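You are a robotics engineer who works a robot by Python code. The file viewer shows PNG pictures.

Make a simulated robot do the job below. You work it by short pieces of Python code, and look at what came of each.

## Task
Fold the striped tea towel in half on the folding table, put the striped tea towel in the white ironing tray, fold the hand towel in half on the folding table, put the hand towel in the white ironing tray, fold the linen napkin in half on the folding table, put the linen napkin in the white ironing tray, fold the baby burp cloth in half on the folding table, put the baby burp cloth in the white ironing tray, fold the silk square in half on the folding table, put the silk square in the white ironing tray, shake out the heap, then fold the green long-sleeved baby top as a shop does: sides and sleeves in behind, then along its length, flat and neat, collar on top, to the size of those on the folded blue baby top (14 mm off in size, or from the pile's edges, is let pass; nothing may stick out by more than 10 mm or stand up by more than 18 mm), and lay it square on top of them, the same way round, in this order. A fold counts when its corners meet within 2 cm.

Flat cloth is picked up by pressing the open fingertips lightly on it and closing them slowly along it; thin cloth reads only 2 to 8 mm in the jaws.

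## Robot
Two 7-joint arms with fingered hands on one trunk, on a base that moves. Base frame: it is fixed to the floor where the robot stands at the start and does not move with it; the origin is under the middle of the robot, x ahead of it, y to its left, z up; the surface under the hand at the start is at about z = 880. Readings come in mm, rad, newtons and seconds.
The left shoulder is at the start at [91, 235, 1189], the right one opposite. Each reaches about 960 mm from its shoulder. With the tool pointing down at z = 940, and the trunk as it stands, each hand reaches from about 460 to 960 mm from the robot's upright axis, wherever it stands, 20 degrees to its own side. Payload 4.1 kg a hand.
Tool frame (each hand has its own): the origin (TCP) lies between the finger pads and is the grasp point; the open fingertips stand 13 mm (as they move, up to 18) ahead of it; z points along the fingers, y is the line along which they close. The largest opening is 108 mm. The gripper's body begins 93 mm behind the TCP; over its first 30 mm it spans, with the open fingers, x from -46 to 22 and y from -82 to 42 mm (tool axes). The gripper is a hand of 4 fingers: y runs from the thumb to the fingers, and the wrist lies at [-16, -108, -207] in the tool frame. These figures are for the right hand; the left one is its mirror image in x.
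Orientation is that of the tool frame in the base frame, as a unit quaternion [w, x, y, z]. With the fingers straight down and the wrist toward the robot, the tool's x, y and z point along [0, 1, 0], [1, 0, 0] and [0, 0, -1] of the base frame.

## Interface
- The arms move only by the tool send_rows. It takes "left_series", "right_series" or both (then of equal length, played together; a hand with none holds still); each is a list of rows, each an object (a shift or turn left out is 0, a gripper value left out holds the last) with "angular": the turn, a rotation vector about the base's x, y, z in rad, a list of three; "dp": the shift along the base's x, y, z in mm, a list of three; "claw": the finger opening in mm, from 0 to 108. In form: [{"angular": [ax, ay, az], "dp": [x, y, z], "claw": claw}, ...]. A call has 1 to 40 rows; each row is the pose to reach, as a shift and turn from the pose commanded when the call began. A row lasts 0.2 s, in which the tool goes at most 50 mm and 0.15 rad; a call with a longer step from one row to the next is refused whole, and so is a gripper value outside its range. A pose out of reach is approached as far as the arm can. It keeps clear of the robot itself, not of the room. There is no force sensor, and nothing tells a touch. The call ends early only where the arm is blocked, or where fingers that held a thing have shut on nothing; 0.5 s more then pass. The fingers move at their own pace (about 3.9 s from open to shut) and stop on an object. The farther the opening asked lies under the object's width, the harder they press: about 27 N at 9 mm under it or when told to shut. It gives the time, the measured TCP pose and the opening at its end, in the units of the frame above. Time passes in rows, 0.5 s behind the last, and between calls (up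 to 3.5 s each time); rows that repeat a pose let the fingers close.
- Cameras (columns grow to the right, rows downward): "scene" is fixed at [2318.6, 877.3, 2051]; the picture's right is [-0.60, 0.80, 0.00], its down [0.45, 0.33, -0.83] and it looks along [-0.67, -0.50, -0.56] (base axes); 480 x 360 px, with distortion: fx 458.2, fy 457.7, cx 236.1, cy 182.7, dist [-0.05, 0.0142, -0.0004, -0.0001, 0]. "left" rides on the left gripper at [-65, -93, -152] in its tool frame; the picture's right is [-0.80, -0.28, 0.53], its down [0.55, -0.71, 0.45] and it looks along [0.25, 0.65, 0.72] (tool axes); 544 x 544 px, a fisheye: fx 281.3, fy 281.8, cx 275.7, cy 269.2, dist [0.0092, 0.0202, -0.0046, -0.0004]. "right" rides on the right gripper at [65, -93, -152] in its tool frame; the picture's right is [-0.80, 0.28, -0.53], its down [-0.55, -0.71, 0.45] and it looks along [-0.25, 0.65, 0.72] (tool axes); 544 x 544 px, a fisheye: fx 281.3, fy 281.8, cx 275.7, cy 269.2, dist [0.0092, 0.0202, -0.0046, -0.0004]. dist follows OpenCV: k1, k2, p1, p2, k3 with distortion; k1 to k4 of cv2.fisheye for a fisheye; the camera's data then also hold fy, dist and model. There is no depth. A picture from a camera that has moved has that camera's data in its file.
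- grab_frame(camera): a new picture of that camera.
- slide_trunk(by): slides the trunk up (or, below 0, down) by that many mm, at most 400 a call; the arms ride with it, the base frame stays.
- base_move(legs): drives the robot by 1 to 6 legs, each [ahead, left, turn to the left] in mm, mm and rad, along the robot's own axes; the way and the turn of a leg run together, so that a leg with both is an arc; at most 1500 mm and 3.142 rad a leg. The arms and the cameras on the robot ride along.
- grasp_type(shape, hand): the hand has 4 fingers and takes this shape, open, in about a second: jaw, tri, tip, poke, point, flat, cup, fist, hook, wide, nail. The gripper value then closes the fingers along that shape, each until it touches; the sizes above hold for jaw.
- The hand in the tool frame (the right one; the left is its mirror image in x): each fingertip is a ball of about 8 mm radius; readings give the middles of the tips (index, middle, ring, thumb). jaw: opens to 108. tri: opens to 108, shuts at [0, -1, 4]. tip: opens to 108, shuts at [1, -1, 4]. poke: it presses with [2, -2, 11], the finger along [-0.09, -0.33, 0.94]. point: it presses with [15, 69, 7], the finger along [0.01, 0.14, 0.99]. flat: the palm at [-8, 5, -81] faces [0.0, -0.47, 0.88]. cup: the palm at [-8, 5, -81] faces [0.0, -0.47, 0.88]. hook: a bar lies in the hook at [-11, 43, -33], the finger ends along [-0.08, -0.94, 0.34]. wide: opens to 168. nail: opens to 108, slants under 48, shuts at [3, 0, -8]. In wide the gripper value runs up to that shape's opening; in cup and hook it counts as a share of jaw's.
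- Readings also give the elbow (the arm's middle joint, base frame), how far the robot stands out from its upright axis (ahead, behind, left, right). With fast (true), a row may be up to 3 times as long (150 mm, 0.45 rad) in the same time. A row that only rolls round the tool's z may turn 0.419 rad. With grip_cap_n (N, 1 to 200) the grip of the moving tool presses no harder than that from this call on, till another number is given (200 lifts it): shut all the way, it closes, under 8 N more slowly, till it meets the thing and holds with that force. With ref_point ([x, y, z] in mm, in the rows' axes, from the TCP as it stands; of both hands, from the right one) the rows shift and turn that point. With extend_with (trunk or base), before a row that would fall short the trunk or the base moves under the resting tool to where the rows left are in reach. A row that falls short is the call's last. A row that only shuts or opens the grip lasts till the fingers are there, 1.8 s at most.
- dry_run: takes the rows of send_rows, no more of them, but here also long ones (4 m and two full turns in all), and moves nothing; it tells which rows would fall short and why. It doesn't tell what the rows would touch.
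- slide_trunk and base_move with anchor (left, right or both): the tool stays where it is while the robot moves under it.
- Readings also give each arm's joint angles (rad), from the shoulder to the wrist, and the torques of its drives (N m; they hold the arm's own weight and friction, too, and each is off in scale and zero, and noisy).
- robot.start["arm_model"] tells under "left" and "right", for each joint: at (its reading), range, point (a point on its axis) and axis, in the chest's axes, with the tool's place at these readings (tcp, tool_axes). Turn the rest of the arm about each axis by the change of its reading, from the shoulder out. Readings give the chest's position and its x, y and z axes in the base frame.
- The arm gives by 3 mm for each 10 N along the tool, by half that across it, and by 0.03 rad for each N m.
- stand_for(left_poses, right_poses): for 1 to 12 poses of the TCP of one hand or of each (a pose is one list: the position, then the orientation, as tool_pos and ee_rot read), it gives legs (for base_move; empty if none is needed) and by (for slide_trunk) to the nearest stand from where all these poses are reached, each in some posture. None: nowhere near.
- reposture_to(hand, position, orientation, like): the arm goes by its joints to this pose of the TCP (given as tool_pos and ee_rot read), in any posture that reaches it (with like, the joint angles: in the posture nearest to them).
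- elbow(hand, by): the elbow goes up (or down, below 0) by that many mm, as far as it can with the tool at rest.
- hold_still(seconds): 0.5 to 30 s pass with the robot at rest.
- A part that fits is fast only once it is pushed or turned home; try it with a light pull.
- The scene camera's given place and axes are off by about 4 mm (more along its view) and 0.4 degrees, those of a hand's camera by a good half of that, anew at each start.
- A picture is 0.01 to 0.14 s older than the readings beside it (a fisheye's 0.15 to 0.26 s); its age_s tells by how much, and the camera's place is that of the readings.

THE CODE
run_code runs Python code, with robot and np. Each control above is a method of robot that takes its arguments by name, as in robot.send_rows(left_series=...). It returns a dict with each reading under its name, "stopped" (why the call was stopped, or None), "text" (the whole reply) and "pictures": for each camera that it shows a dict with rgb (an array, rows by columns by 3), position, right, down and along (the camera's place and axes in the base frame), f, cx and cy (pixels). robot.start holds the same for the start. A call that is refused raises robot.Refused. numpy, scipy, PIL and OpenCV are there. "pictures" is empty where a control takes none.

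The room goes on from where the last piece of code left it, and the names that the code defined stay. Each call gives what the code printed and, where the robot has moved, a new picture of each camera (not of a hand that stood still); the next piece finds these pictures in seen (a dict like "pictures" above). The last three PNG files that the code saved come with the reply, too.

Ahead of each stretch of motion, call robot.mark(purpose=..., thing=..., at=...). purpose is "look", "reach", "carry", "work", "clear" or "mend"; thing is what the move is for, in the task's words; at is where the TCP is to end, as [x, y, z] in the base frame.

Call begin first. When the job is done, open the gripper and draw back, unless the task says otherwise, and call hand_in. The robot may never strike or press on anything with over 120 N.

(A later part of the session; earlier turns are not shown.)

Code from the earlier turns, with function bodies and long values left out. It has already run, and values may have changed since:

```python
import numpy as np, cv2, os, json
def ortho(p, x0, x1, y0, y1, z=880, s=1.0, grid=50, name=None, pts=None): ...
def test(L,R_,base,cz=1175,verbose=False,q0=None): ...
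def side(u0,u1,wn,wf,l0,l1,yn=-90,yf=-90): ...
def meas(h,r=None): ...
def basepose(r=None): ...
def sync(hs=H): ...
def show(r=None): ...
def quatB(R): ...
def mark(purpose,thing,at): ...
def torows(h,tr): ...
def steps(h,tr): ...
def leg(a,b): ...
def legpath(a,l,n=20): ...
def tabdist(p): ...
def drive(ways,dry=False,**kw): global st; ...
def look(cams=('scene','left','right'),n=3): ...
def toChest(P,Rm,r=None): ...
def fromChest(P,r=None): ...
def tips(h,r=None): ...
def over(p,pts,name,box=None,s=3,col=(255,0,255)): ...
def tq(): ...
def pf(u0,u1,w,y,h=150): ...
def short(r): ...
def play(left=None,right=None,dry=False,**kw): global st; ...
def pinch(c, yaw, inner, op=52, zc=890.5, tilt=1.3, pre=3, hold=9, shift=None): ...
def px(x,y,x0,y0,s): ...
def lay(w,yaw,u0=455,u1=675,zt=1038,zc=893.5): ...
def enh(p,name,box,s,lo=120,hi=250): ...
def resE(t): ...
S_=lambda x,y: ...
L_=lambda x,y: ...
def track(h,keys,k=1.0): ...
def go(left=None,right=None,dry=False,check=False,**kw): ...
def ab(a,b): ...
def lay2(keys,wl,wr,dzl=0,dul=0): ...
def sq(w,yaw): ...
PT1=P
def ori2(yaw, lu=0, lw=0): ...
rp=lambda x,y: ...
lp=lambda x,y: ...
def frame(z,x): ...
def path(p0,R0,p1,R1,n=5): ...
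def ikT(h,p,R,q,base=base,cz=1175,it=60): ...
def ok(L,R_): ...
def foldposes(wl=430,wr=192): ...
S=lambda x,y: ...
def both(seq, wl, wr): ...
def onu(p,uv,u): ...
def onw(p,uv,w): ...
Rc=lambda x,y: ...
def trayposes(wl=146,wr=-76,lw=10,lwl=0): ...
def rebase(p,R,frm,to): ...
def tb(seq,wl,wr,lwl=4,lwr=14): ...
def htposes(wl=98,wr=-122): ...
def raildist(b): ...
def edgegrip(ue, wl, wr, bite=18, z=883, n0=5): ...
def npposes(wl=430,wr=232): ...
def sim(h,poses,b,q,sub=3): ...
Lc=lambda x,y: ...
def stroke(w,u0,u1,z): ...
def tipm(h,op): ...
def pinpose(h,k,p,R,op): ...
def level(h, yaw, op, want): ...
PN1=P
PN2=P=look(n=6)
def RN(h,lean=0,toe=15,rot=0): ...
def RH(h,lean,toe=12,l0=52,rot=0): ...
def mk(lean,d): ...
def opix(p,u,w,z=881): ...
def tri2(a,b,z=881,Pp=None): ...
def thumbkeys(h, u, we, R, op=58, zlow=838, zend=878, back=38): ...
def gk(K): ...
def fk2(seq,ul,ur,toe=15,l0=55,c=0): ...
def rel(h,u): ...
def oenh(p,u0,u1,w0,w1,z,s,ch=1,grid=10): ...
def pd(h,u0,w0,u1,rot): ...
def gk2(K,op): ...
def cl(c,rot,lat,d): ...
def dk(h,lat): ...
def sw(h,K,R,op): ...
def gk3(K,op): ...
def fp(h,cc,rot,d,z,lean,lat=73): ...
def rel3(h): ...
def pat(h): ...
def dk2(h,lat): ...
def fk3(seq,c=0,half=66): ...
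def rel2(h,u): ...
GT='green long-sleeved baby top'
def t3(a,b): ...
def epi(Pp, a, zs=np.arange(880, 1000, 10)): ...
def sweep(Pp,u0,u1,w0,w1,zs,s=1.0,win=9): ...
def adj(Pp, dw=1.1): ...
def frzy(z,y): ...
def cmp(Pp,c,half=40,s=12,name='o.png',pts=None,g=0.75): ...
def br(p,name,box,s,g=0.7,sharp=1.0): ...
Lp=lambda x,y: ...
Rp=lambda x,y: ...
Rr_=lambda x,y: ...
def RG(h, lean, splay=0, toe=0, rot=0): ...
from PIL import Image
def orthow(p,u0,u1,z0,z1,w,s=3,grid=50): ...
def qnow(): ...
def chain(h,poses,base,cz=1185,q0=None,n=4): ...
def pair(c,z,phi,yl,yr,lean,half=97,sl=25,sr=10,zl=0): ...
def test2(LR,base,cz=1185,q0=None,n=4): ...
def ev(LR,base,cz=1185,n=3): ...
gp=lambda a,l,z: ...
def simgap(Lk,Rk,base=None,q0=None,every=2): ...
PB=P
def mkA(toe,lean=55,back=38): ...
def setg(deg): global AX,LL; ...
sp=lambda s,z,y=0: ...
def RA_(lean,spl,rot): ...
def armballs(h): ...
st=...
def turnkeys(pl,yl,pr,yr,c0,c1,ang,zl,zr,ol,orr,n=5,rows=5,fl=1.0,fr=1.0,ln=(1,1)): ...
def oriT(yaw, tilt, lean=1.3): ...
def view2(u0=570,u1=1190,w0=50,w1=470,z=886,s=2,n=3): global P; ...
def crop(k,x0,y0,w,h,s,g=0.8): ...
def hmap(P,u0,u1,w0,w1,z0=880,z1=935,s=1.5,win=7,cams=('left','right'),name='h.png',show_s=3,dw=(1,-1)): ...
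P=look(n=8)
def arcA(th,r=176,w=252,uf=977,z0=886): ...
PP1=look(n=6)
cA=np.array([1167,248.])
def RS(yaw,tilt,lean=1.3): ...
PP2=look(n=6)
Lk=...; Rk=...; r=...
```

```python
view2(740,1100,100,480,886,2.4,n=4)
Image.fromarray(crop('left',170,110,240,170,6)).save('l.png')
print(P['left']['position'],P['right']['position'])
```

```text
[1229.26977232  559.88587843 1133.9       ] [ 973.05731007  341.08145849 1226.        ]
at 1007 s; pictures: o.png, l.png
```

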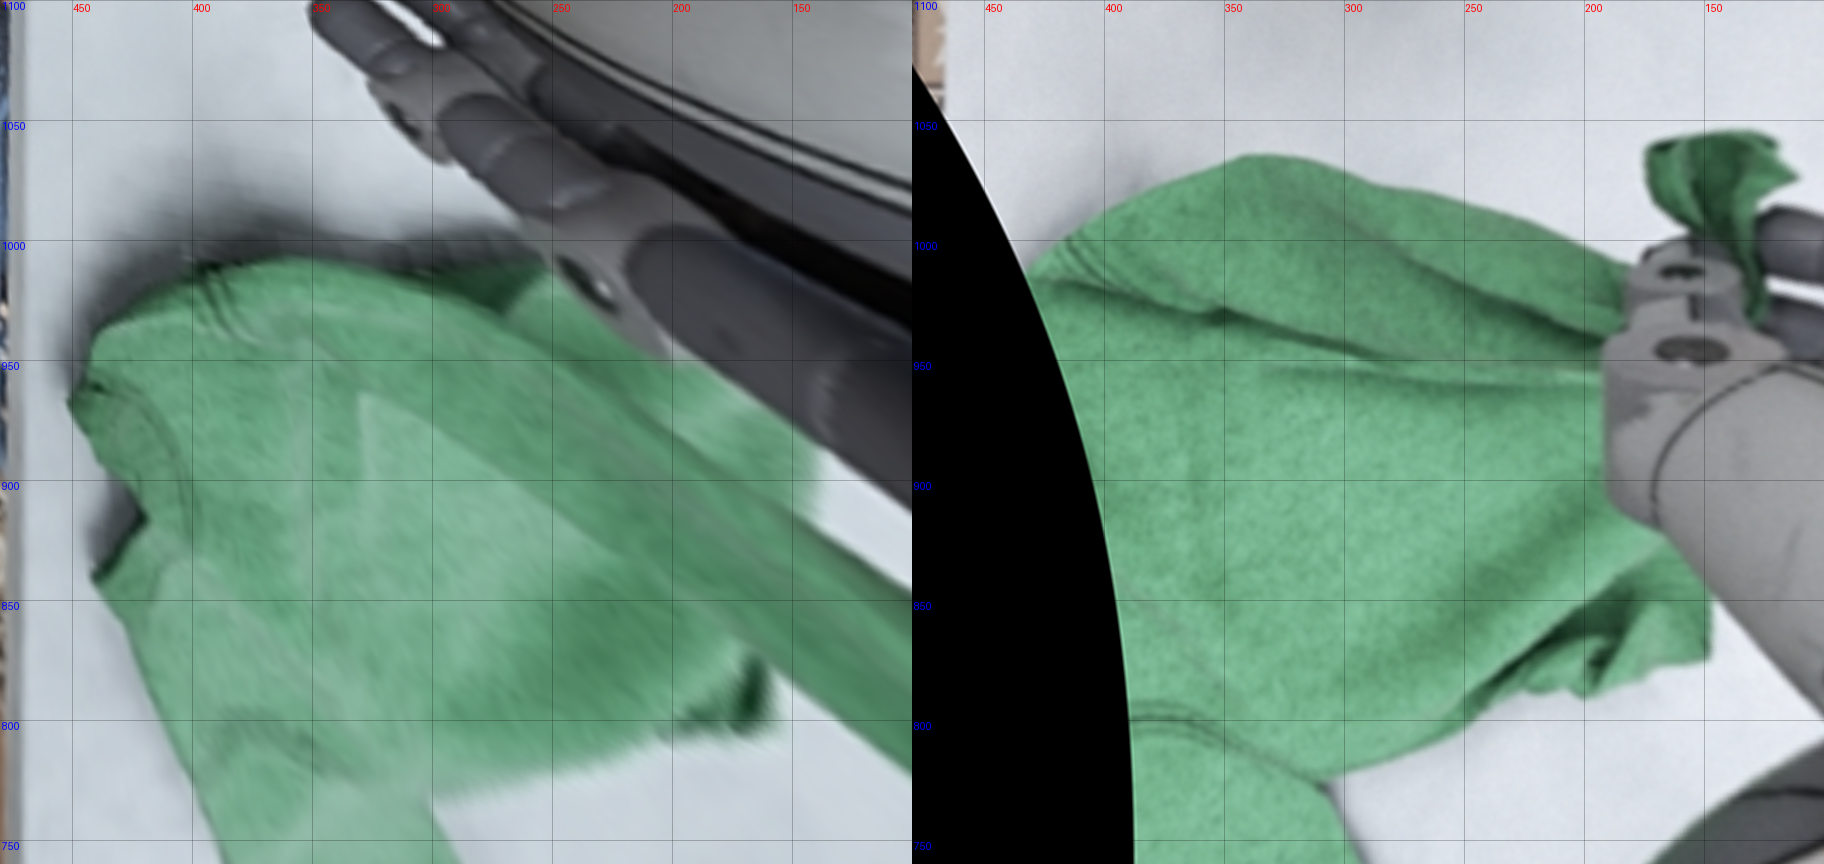

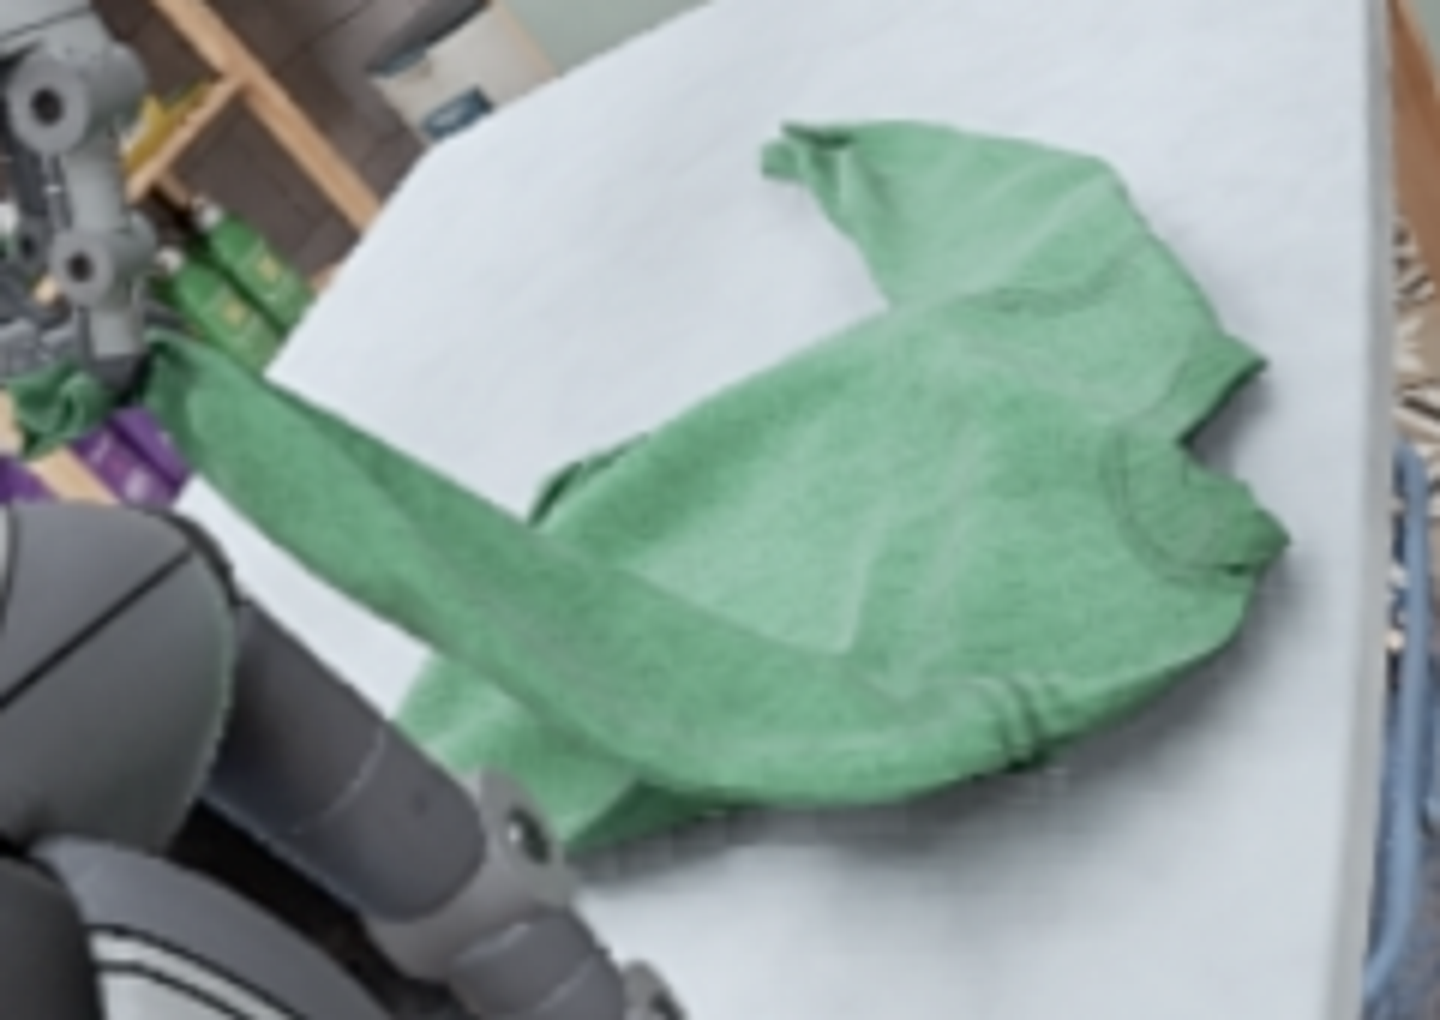

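```python
Rk=[(4,arcA(110,186,243,978),RS(-78,28),0),(5,arcA(138,192,240,978),RS(-60,30),0)]
r=go(None,Rk,check=True)
if r:
    view2(740,1100,100,480,886,2.4,n=4)
    Image.fromarray(crop('left',170,90,240,190,6)).save('l.png')
    print(P['right']['position'])
```

```text
t 1009.3 stopped None base [946.8 909.4 -89.8] chest z 1190.2
  left [1170.   439.6 1000.1] off cmd [-0.  -0.4  0.1] rot 0.004 open 8.3 q [ 1.87  1.63 -2.25  2.22 -0.97  0.21  2.47]
  right [ 833.7  240.6 1014.8] off cmd [-1.7  0.6  0.3] rot 0.004 open 7.3 q [ 1.49  1.14 -1.5   1.87  1.8  -0.51  0.59]
[ 768.86792445  314.09674424 1177.1       ]
at 1009 s; pictures: scene, right, o.png, l.png
```

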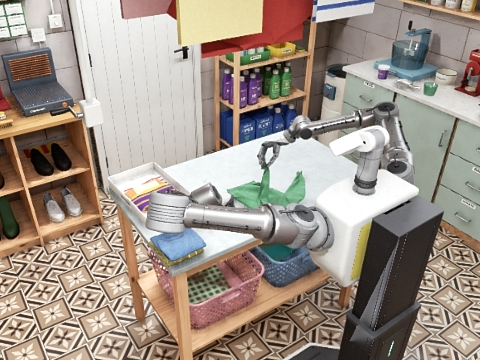

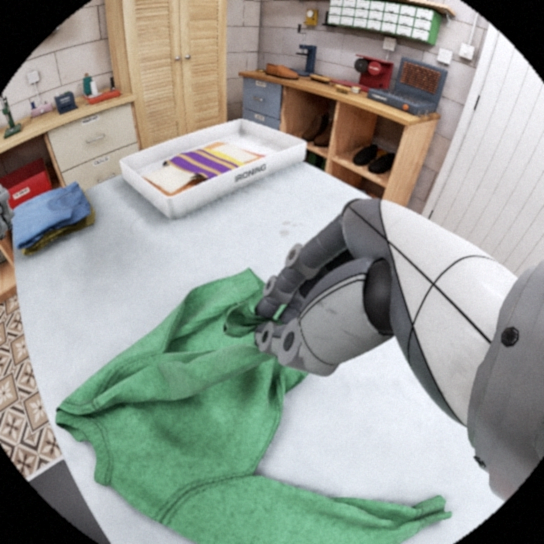

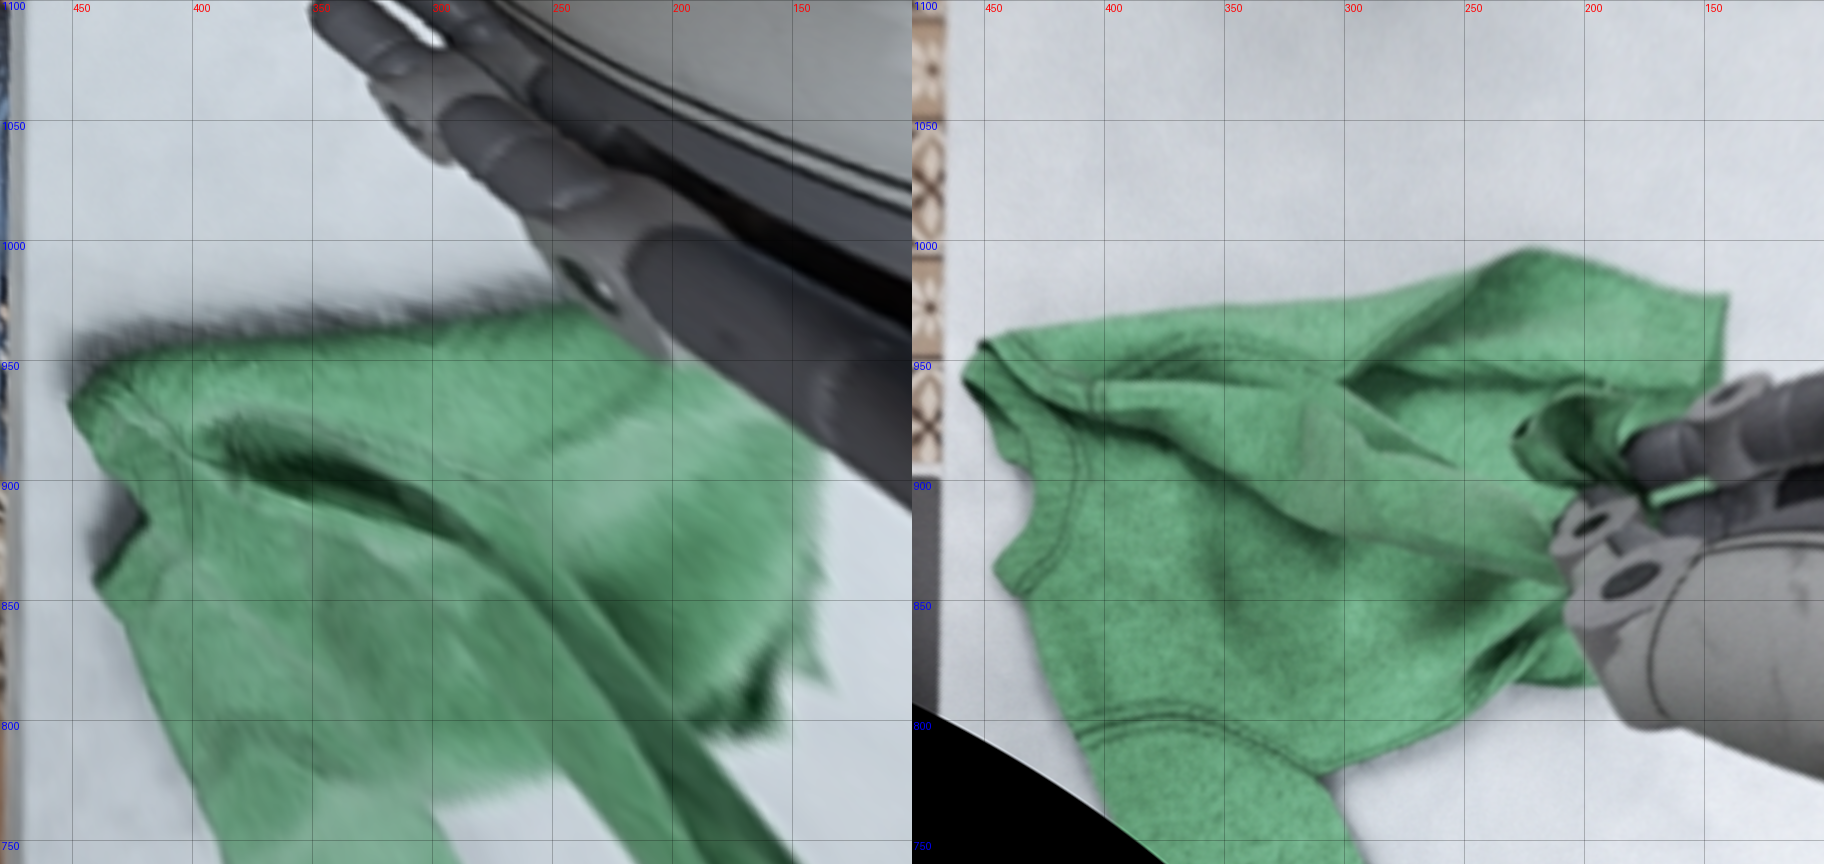

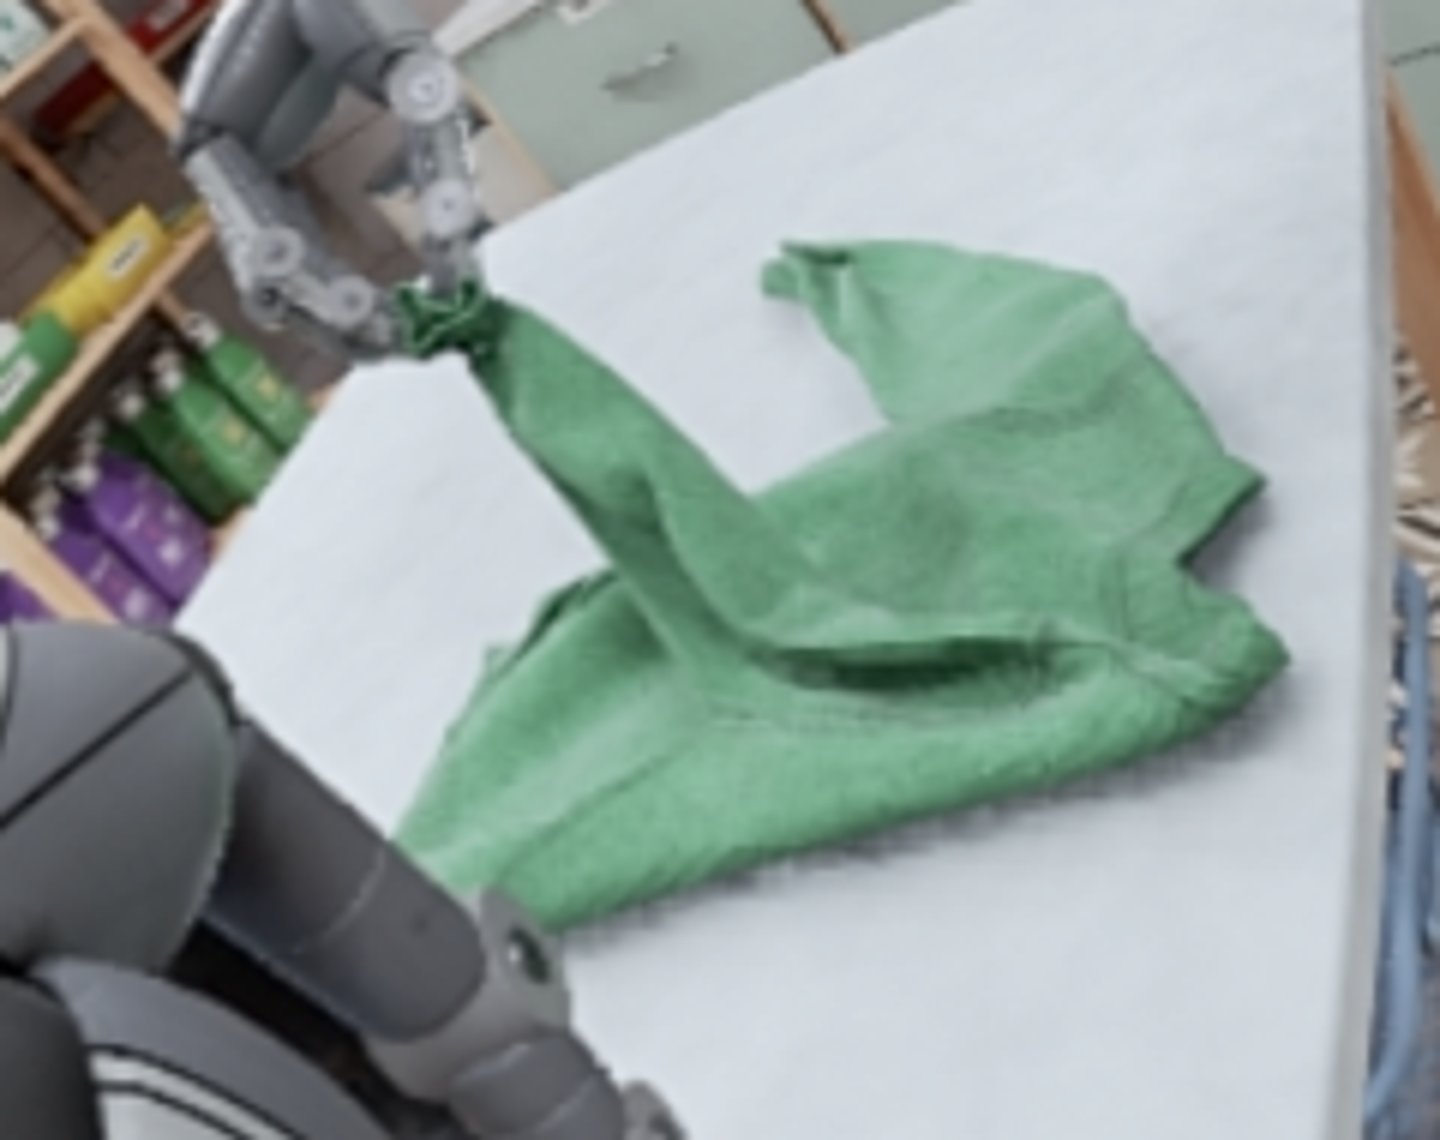

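```python
P3=P
ims=[ortho(p,1220,1450,250,480,916,3,grid=20) for p in(PP1['left'],PP2['left'],P3['left'])]
Image.fromarray(np.hstack(ims)).save('o.png')
for p in(PP1['left'],PP2['left'],P3['left'],PB['left'],PP1['right']): print(np.round(p['position']))
for nm in['PN1','PN2','PS1','PT1']:
    v=globals()[nm]; print(nm,{k:np.round(x['position']) for k,x in v.items()} if 'rgb' not in v else np.round(v['position']))
```

```text
[1435.  526. 1152.]
[1260.  560. 1133.]
[1229.  560. 1134.]
[1303.  333. 1173.]
[1265.  286. 1086.]
PN1 {'scene': array([1924., 1569., 2051.]), 'left': array([1377.,  212., 1244.]), 'right': array([1199.,   45., 1188.])}
PN2 {'scene': array([1924., 1569., 2051.]), 'left': array([1303.,  211., 1190.]), 'right': array([1119.,   39., 1153.])}
PS1 {'scene': array([1924., 1569., 2051.]), 'left': array([1123.,  537., 1099.]), 'right': array([1027.,  516., 1099.])}
PT1 {'scene': array([1924., 1569., 2051.]), 'left': array([1543.,  429., 1306.]), 'right': array([1348.,  203., 1274.])}
at 1009 s; pictures: none, as the robot has not moved
```

```python
views=[PP1['left'],PP2['left'],PN1['left'],PT1['left'],PT1['right'],PN2['left']]
ims=[ortho(p,1230,1440,255,465,916,3,grid=20) for p in views]
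Image.fromarray(np.vstack([np.hstack(ims[:3]),np.hstack(ims[3:])])).save('o.png')
```

```text
at 1009 s; pictures: o.png
```

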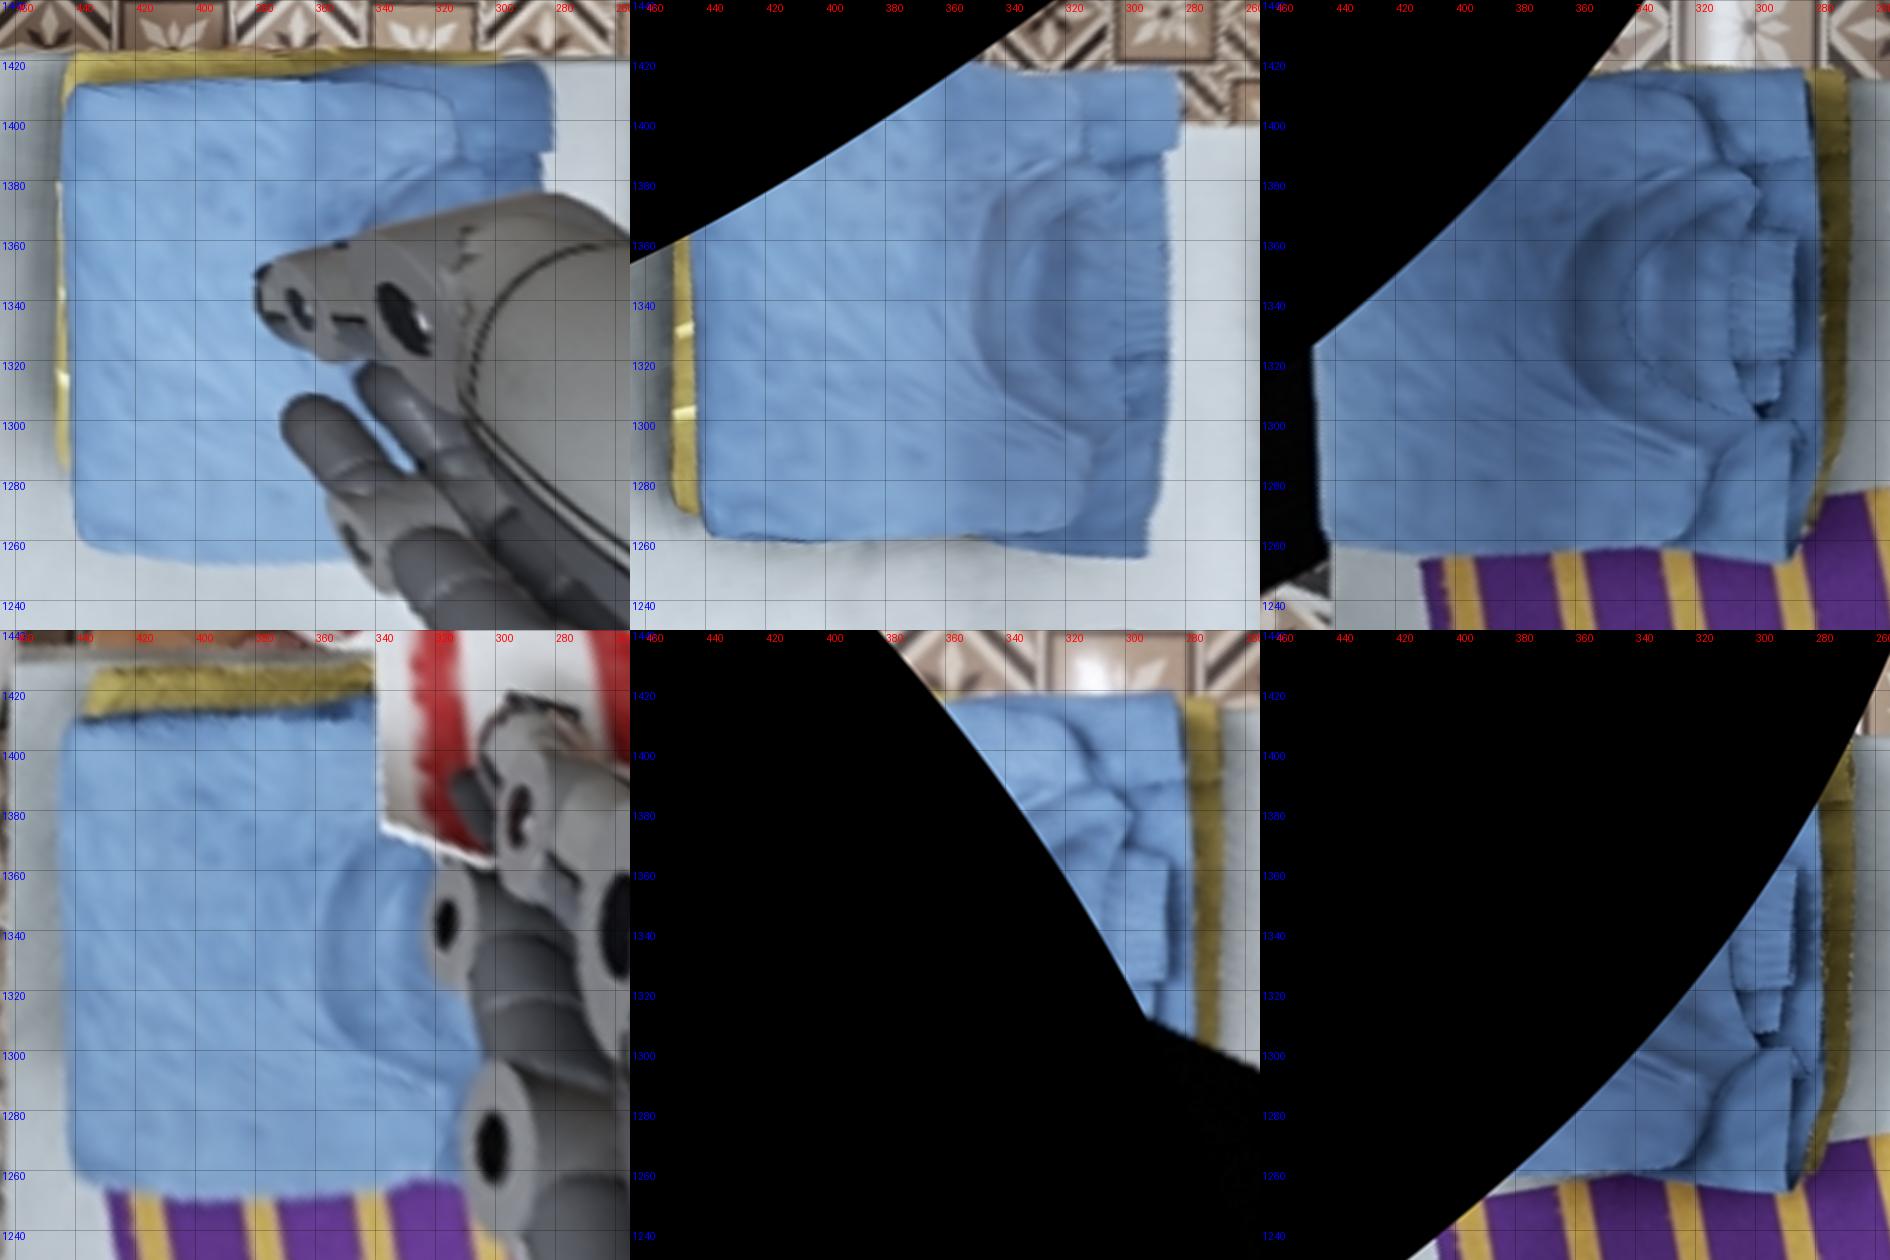

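```python
mark('mend',GT,(842,265,1003))
Rk=[(5,arcA(95,184,250,978),RS(-88,24),0),(5,arcA(50,190,252,978),RS(-106,14),0),(2,arcA(42,190,254,978),RS(-108,12),0),(5,arcA(90,176,262,978),RS(-90,25),0),(3,arcA(115,176,265,978),RS(-75,28),0),(4,(845,265,1002),RS(-60,30),0)]
r=go(None,Rk,check=True)
if r:
    view2(740,1100,100,480,886,2.4,n=4)
    Image.fromarray(crop('left',170,90,240,190,6)).save('l.png')
```

```text
t 1014.7 stopped None base [946.8 909.4 -89.8] chest z 1189.3
  left [1170.   439.5  999.9] off cmd [ 0.  -0.5 -0.1] rot 0.004 open 8.3 q [ 1.87  1.63 -2.25  2.22 -0.97  0.21  2.47]
  right [ 842.9  264.9 1003.1] off cmd [-2.1 -0.1  1.1] rot 0.007 open 3.0 q [ 1.64  1.15 -1.77  1.97  1.72 -0.32  0.73]
at 1015 s; pictures: scene, right, o.png, l.png
```

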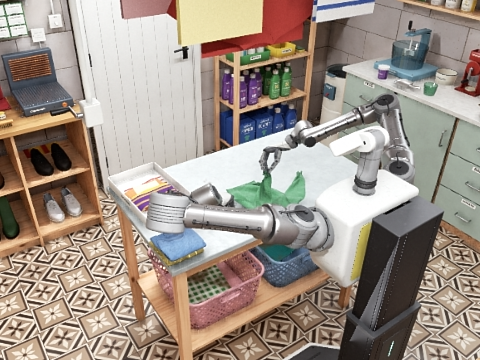

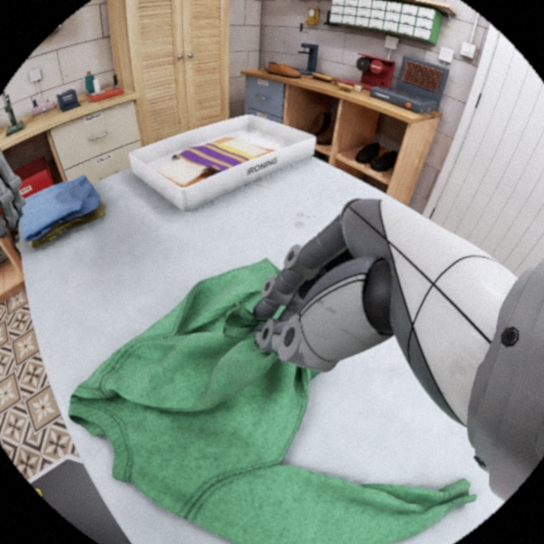

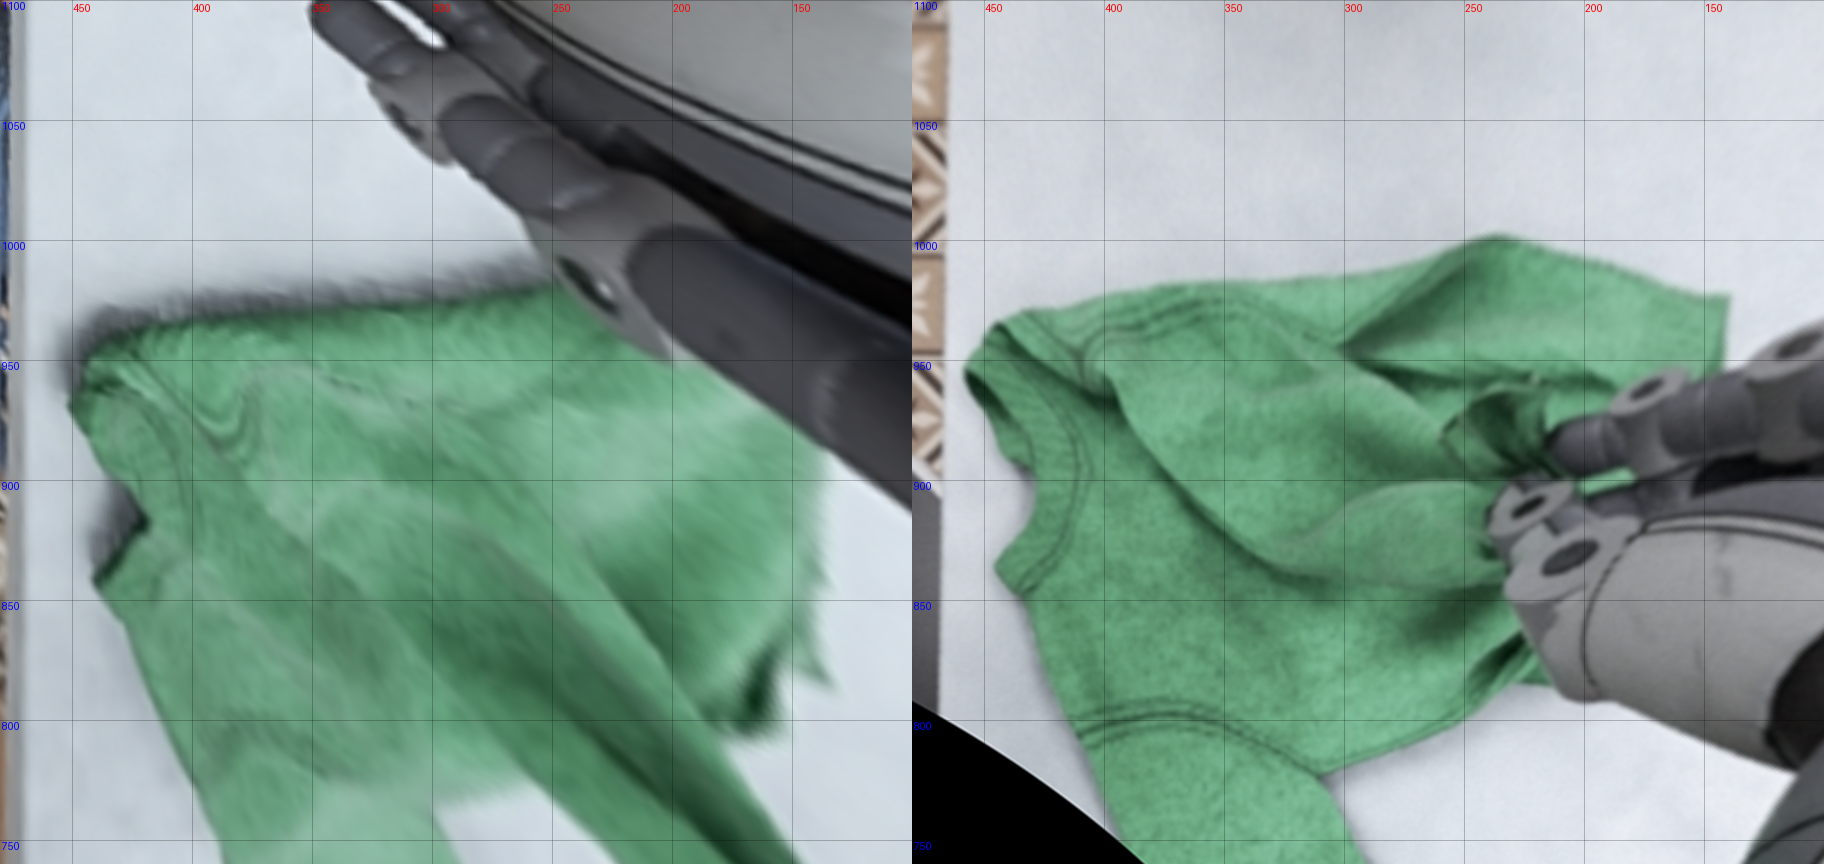

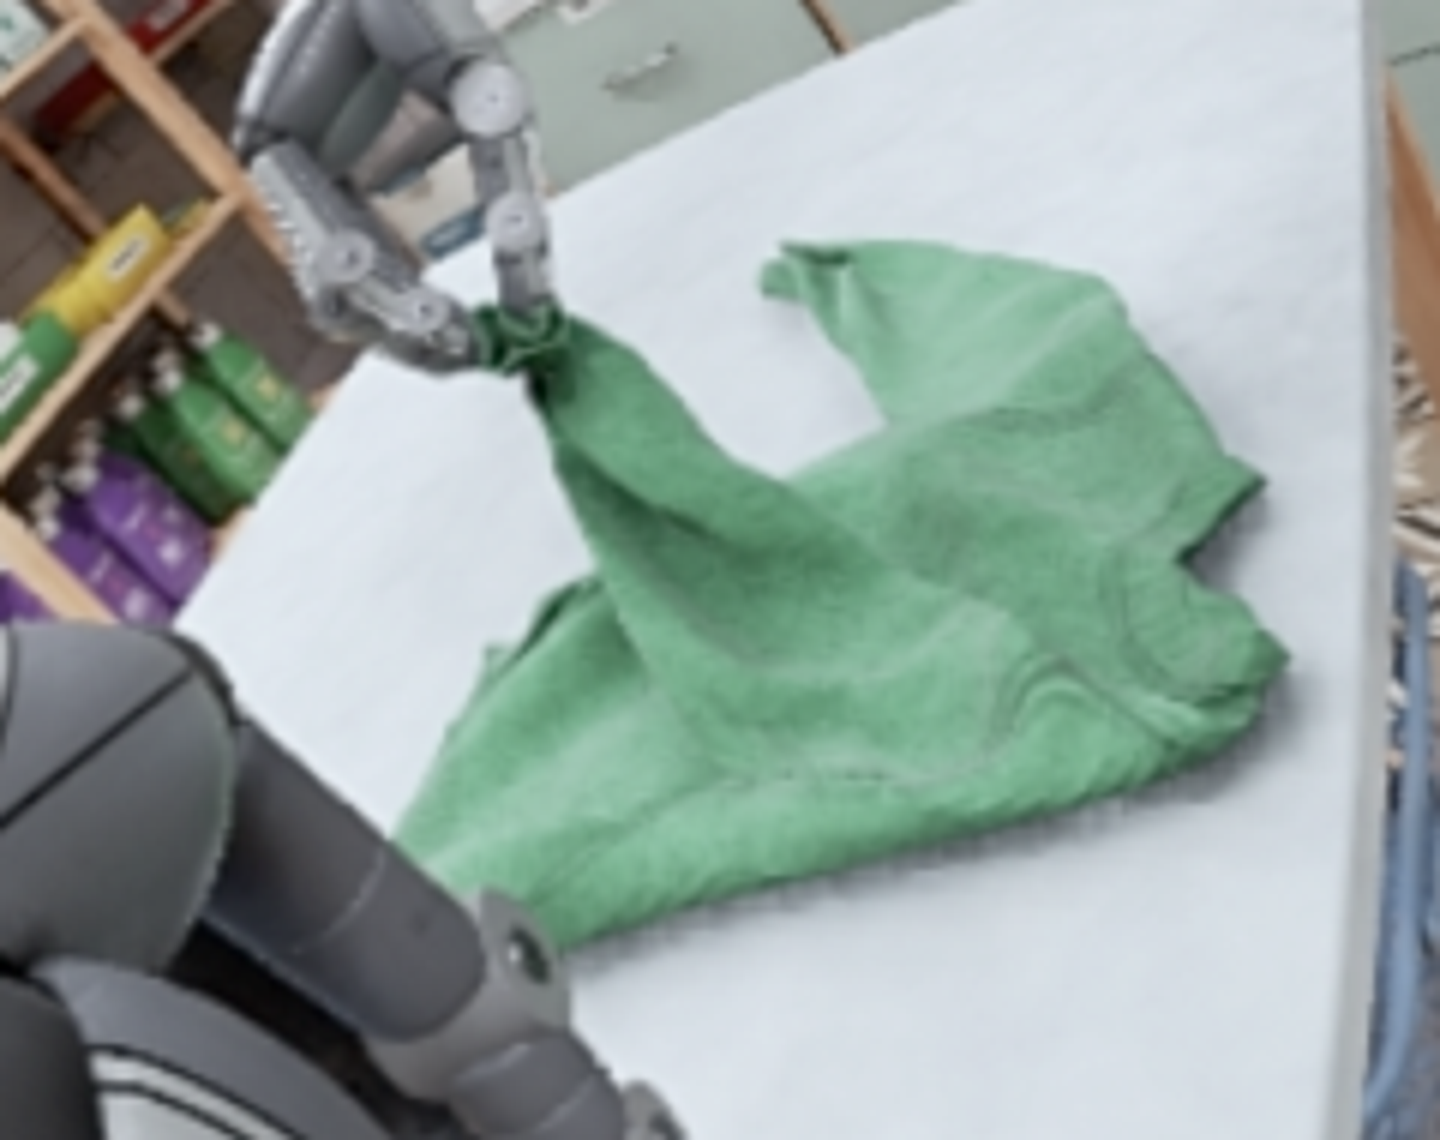

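```python
mark('work',GT,(866,210,935))
RLp=RN('left',2,70)
Lk=[(8,(953,388,930),RLp,8),(4,(953,388,896),None,8)]
Rk=[(9,(840,262,985),RS(-55,30),0),(3,None,None,0),(9,(862,212,940),RS(-40,28),0)]
print(simgap(Lk,Rk))
r=go(Lk,Rk,check=True)
if r:
    view2(740,1100,100,480,890,2.4,n=4)
```

```text
('err', 0, 'mg', np.float64(0.21), 'min gap', 110, 'lowest elbow', 1161)
t 1020.4 stopped None base [946.8 909.4 -89.8] chest z 1191.0
  left [951.8 387.5 896.7] off cmd [-1.2 -0.5  0.7] rot 0.004 open 9.2 q [ 1.86  0.76 -2.28  1.9  -0.83 -0.03  2.62]
  right [861.7 212.2 940. ] off cmd [-0.3  0.2  0. ] rot 0.005 open 0.4 q [ 1.36  0.88 -1.36  1.46  2.15 -0.77 -0.13]
at 1020 s; pictures: scene, right, left, o.png
```

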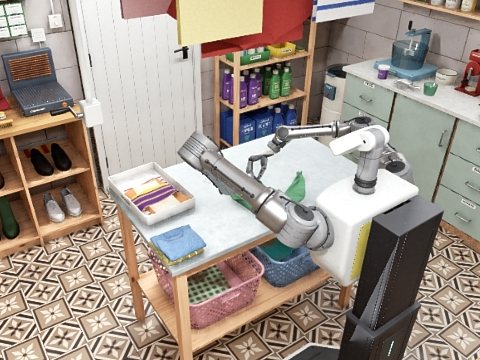

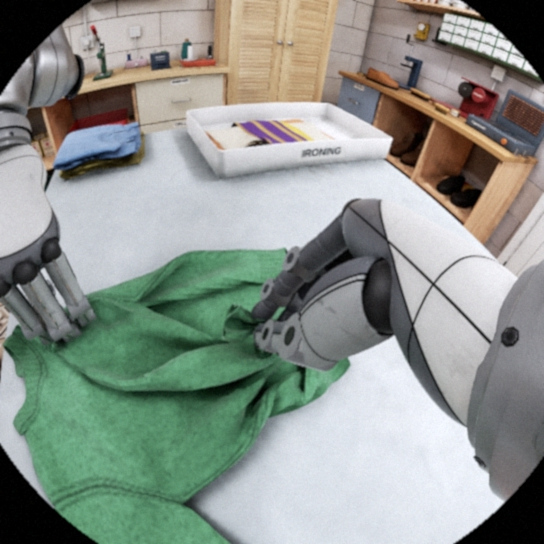

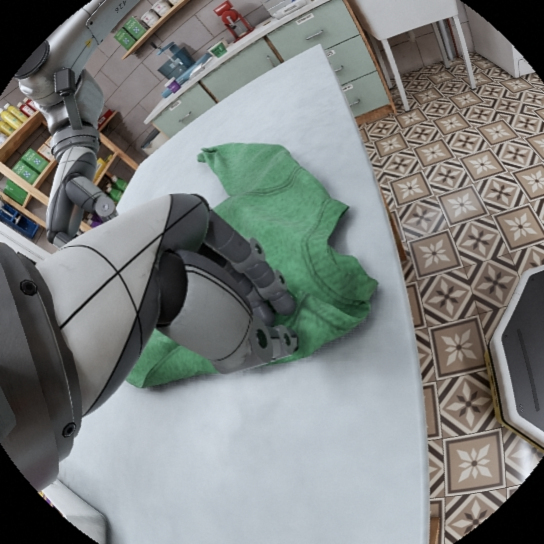

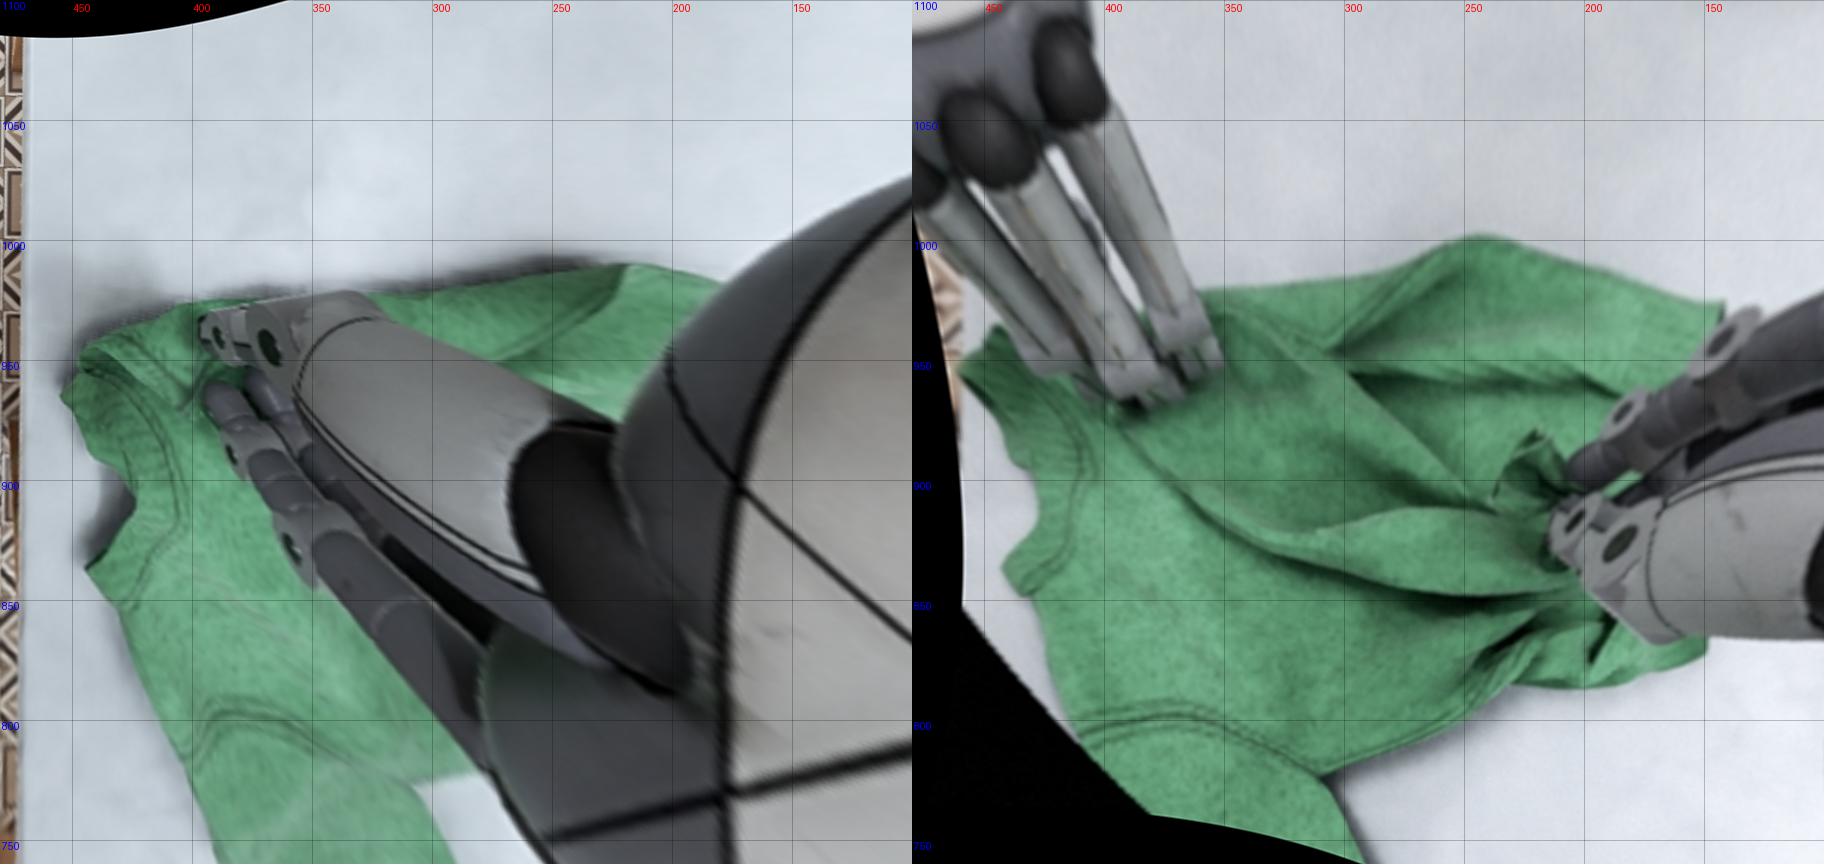

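```python
Rk=[(5,(866,200,934),RS(-80,18),0),(6,(874,186,920),RS(-125,6),0),(3,(876,182,908),RS(-138,2),0)]
print(simgap(None,Rk))
r=go(None,Rk,check=True)
if r:
    view2(740,1100,100,480,892,2.4,n=4)
```

```text
('err', 0, 'mg', np.float64(0.28), 'min gap', 55, 'lowest elbow', 1175)
t 1023.9 stopped None base [946.8 909.4 -89.8] chest z 1189.2
  left [952.2 387.7 896.8] off cmd [-0.8 -0.3  0.8] rot 0.004 open 7.3 q [ 1.86  0.76 -2.28  1.9  -0.83 -0.02  2.62]
  right [876.8 182.8 908.8] off cmd [0.8 0.8 0.8] rot 0.004 open 0.0 q [ 1.54  0.54 -1.67  1.6   1.05 -1.57  2.32]
at 1024 s; pictures: scene, right, o.png
```

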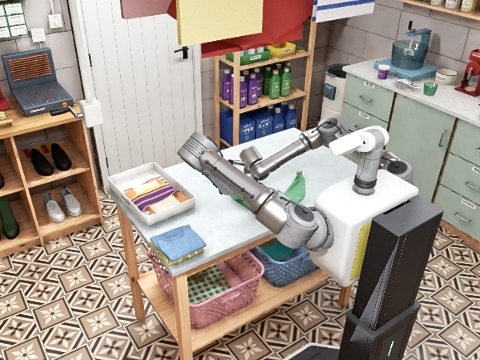

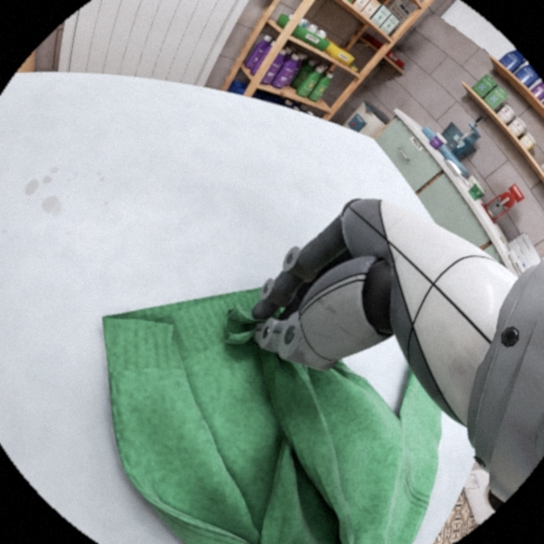

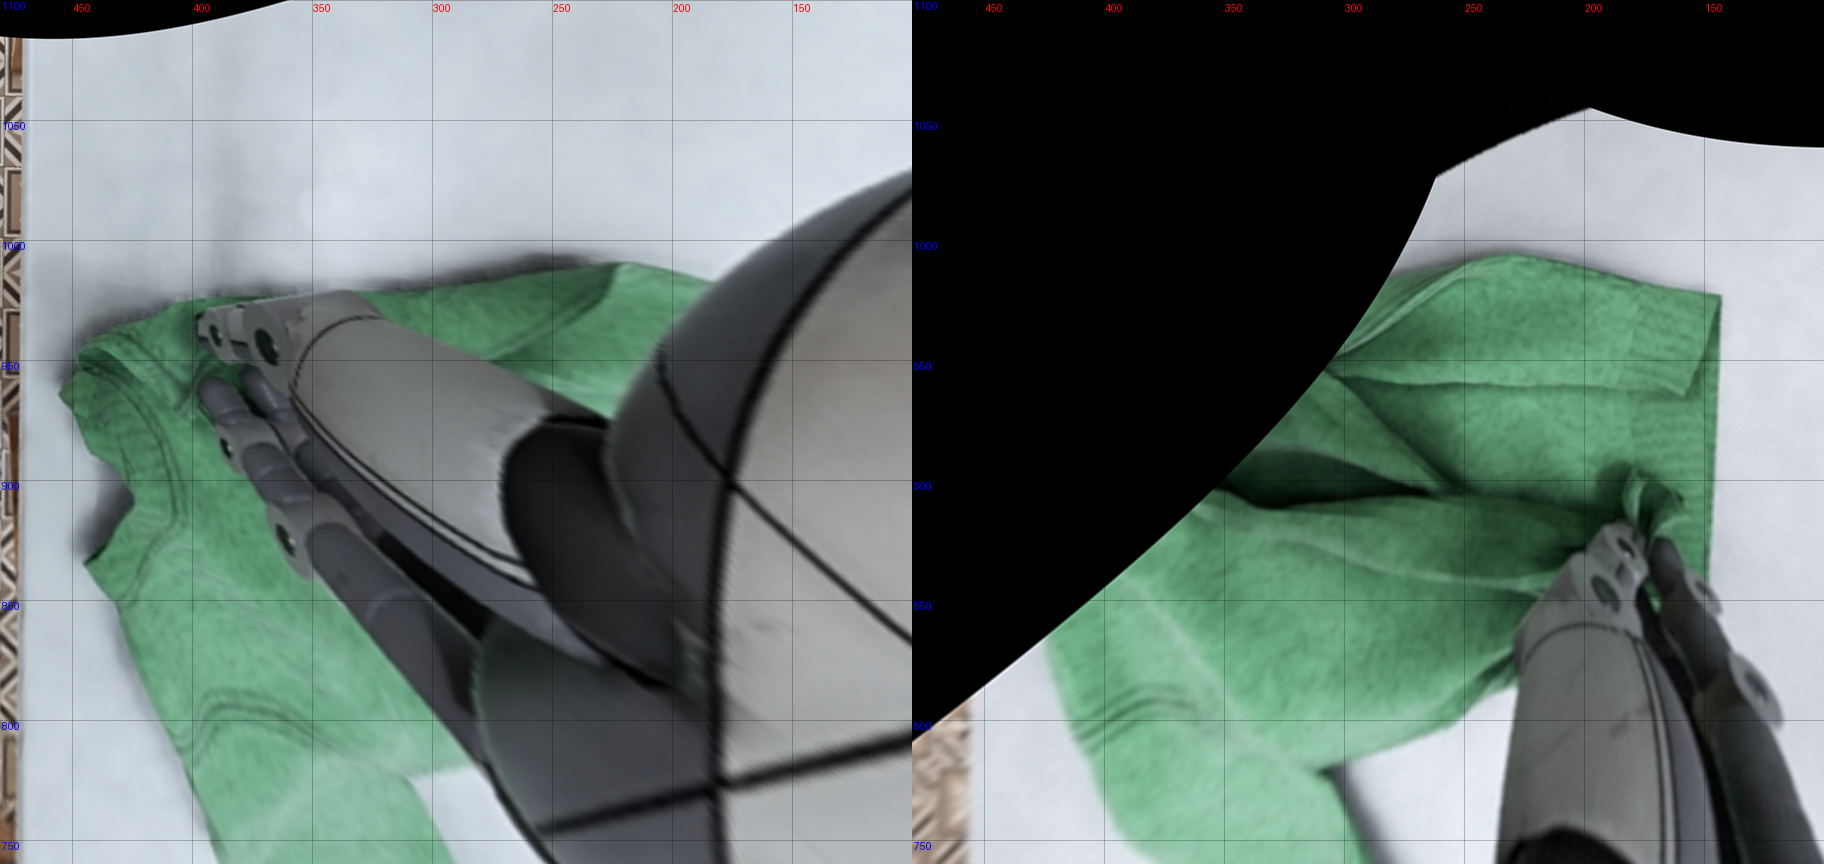

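```python
mark('mend',GT,(870,176,910))
Rk=[(5,(870,188,928),RS(-95,12),0),(6,(864,186,928),RS(-35,22),0),(5,(868,176,914),RS(5,15),0)]
print(simgap(None,Rk))
r=go(None,Rk,check=True)
if r:
    view2(740,1100,100,480,892,2.4,n=4)
```

```text
('err', 0, 'mg', np.float64(0.28), 'min gap', 57, 'lowest elbow', 1148)
t 1028.9 stopped None base [946.8 909.4 -89.8] chest z 1192.0
  left [952.3 387.5 896.8] off cmd [-0.7 -0.5  0.8] rot 0.004 open 7.3 q [ 1.86  0.75 -2.28  1.9  -0.83 -0.03  2.62]
  right [868.9 174.  913.8] off cmd [ 0.9 -2.  -0.2] rot 0.003 open 0.1 q [ 1.42  0.39 -1.13  0.57  2.11 -1.52 -1.16]
at 1029 s; pictures: scene, right, o.png
```

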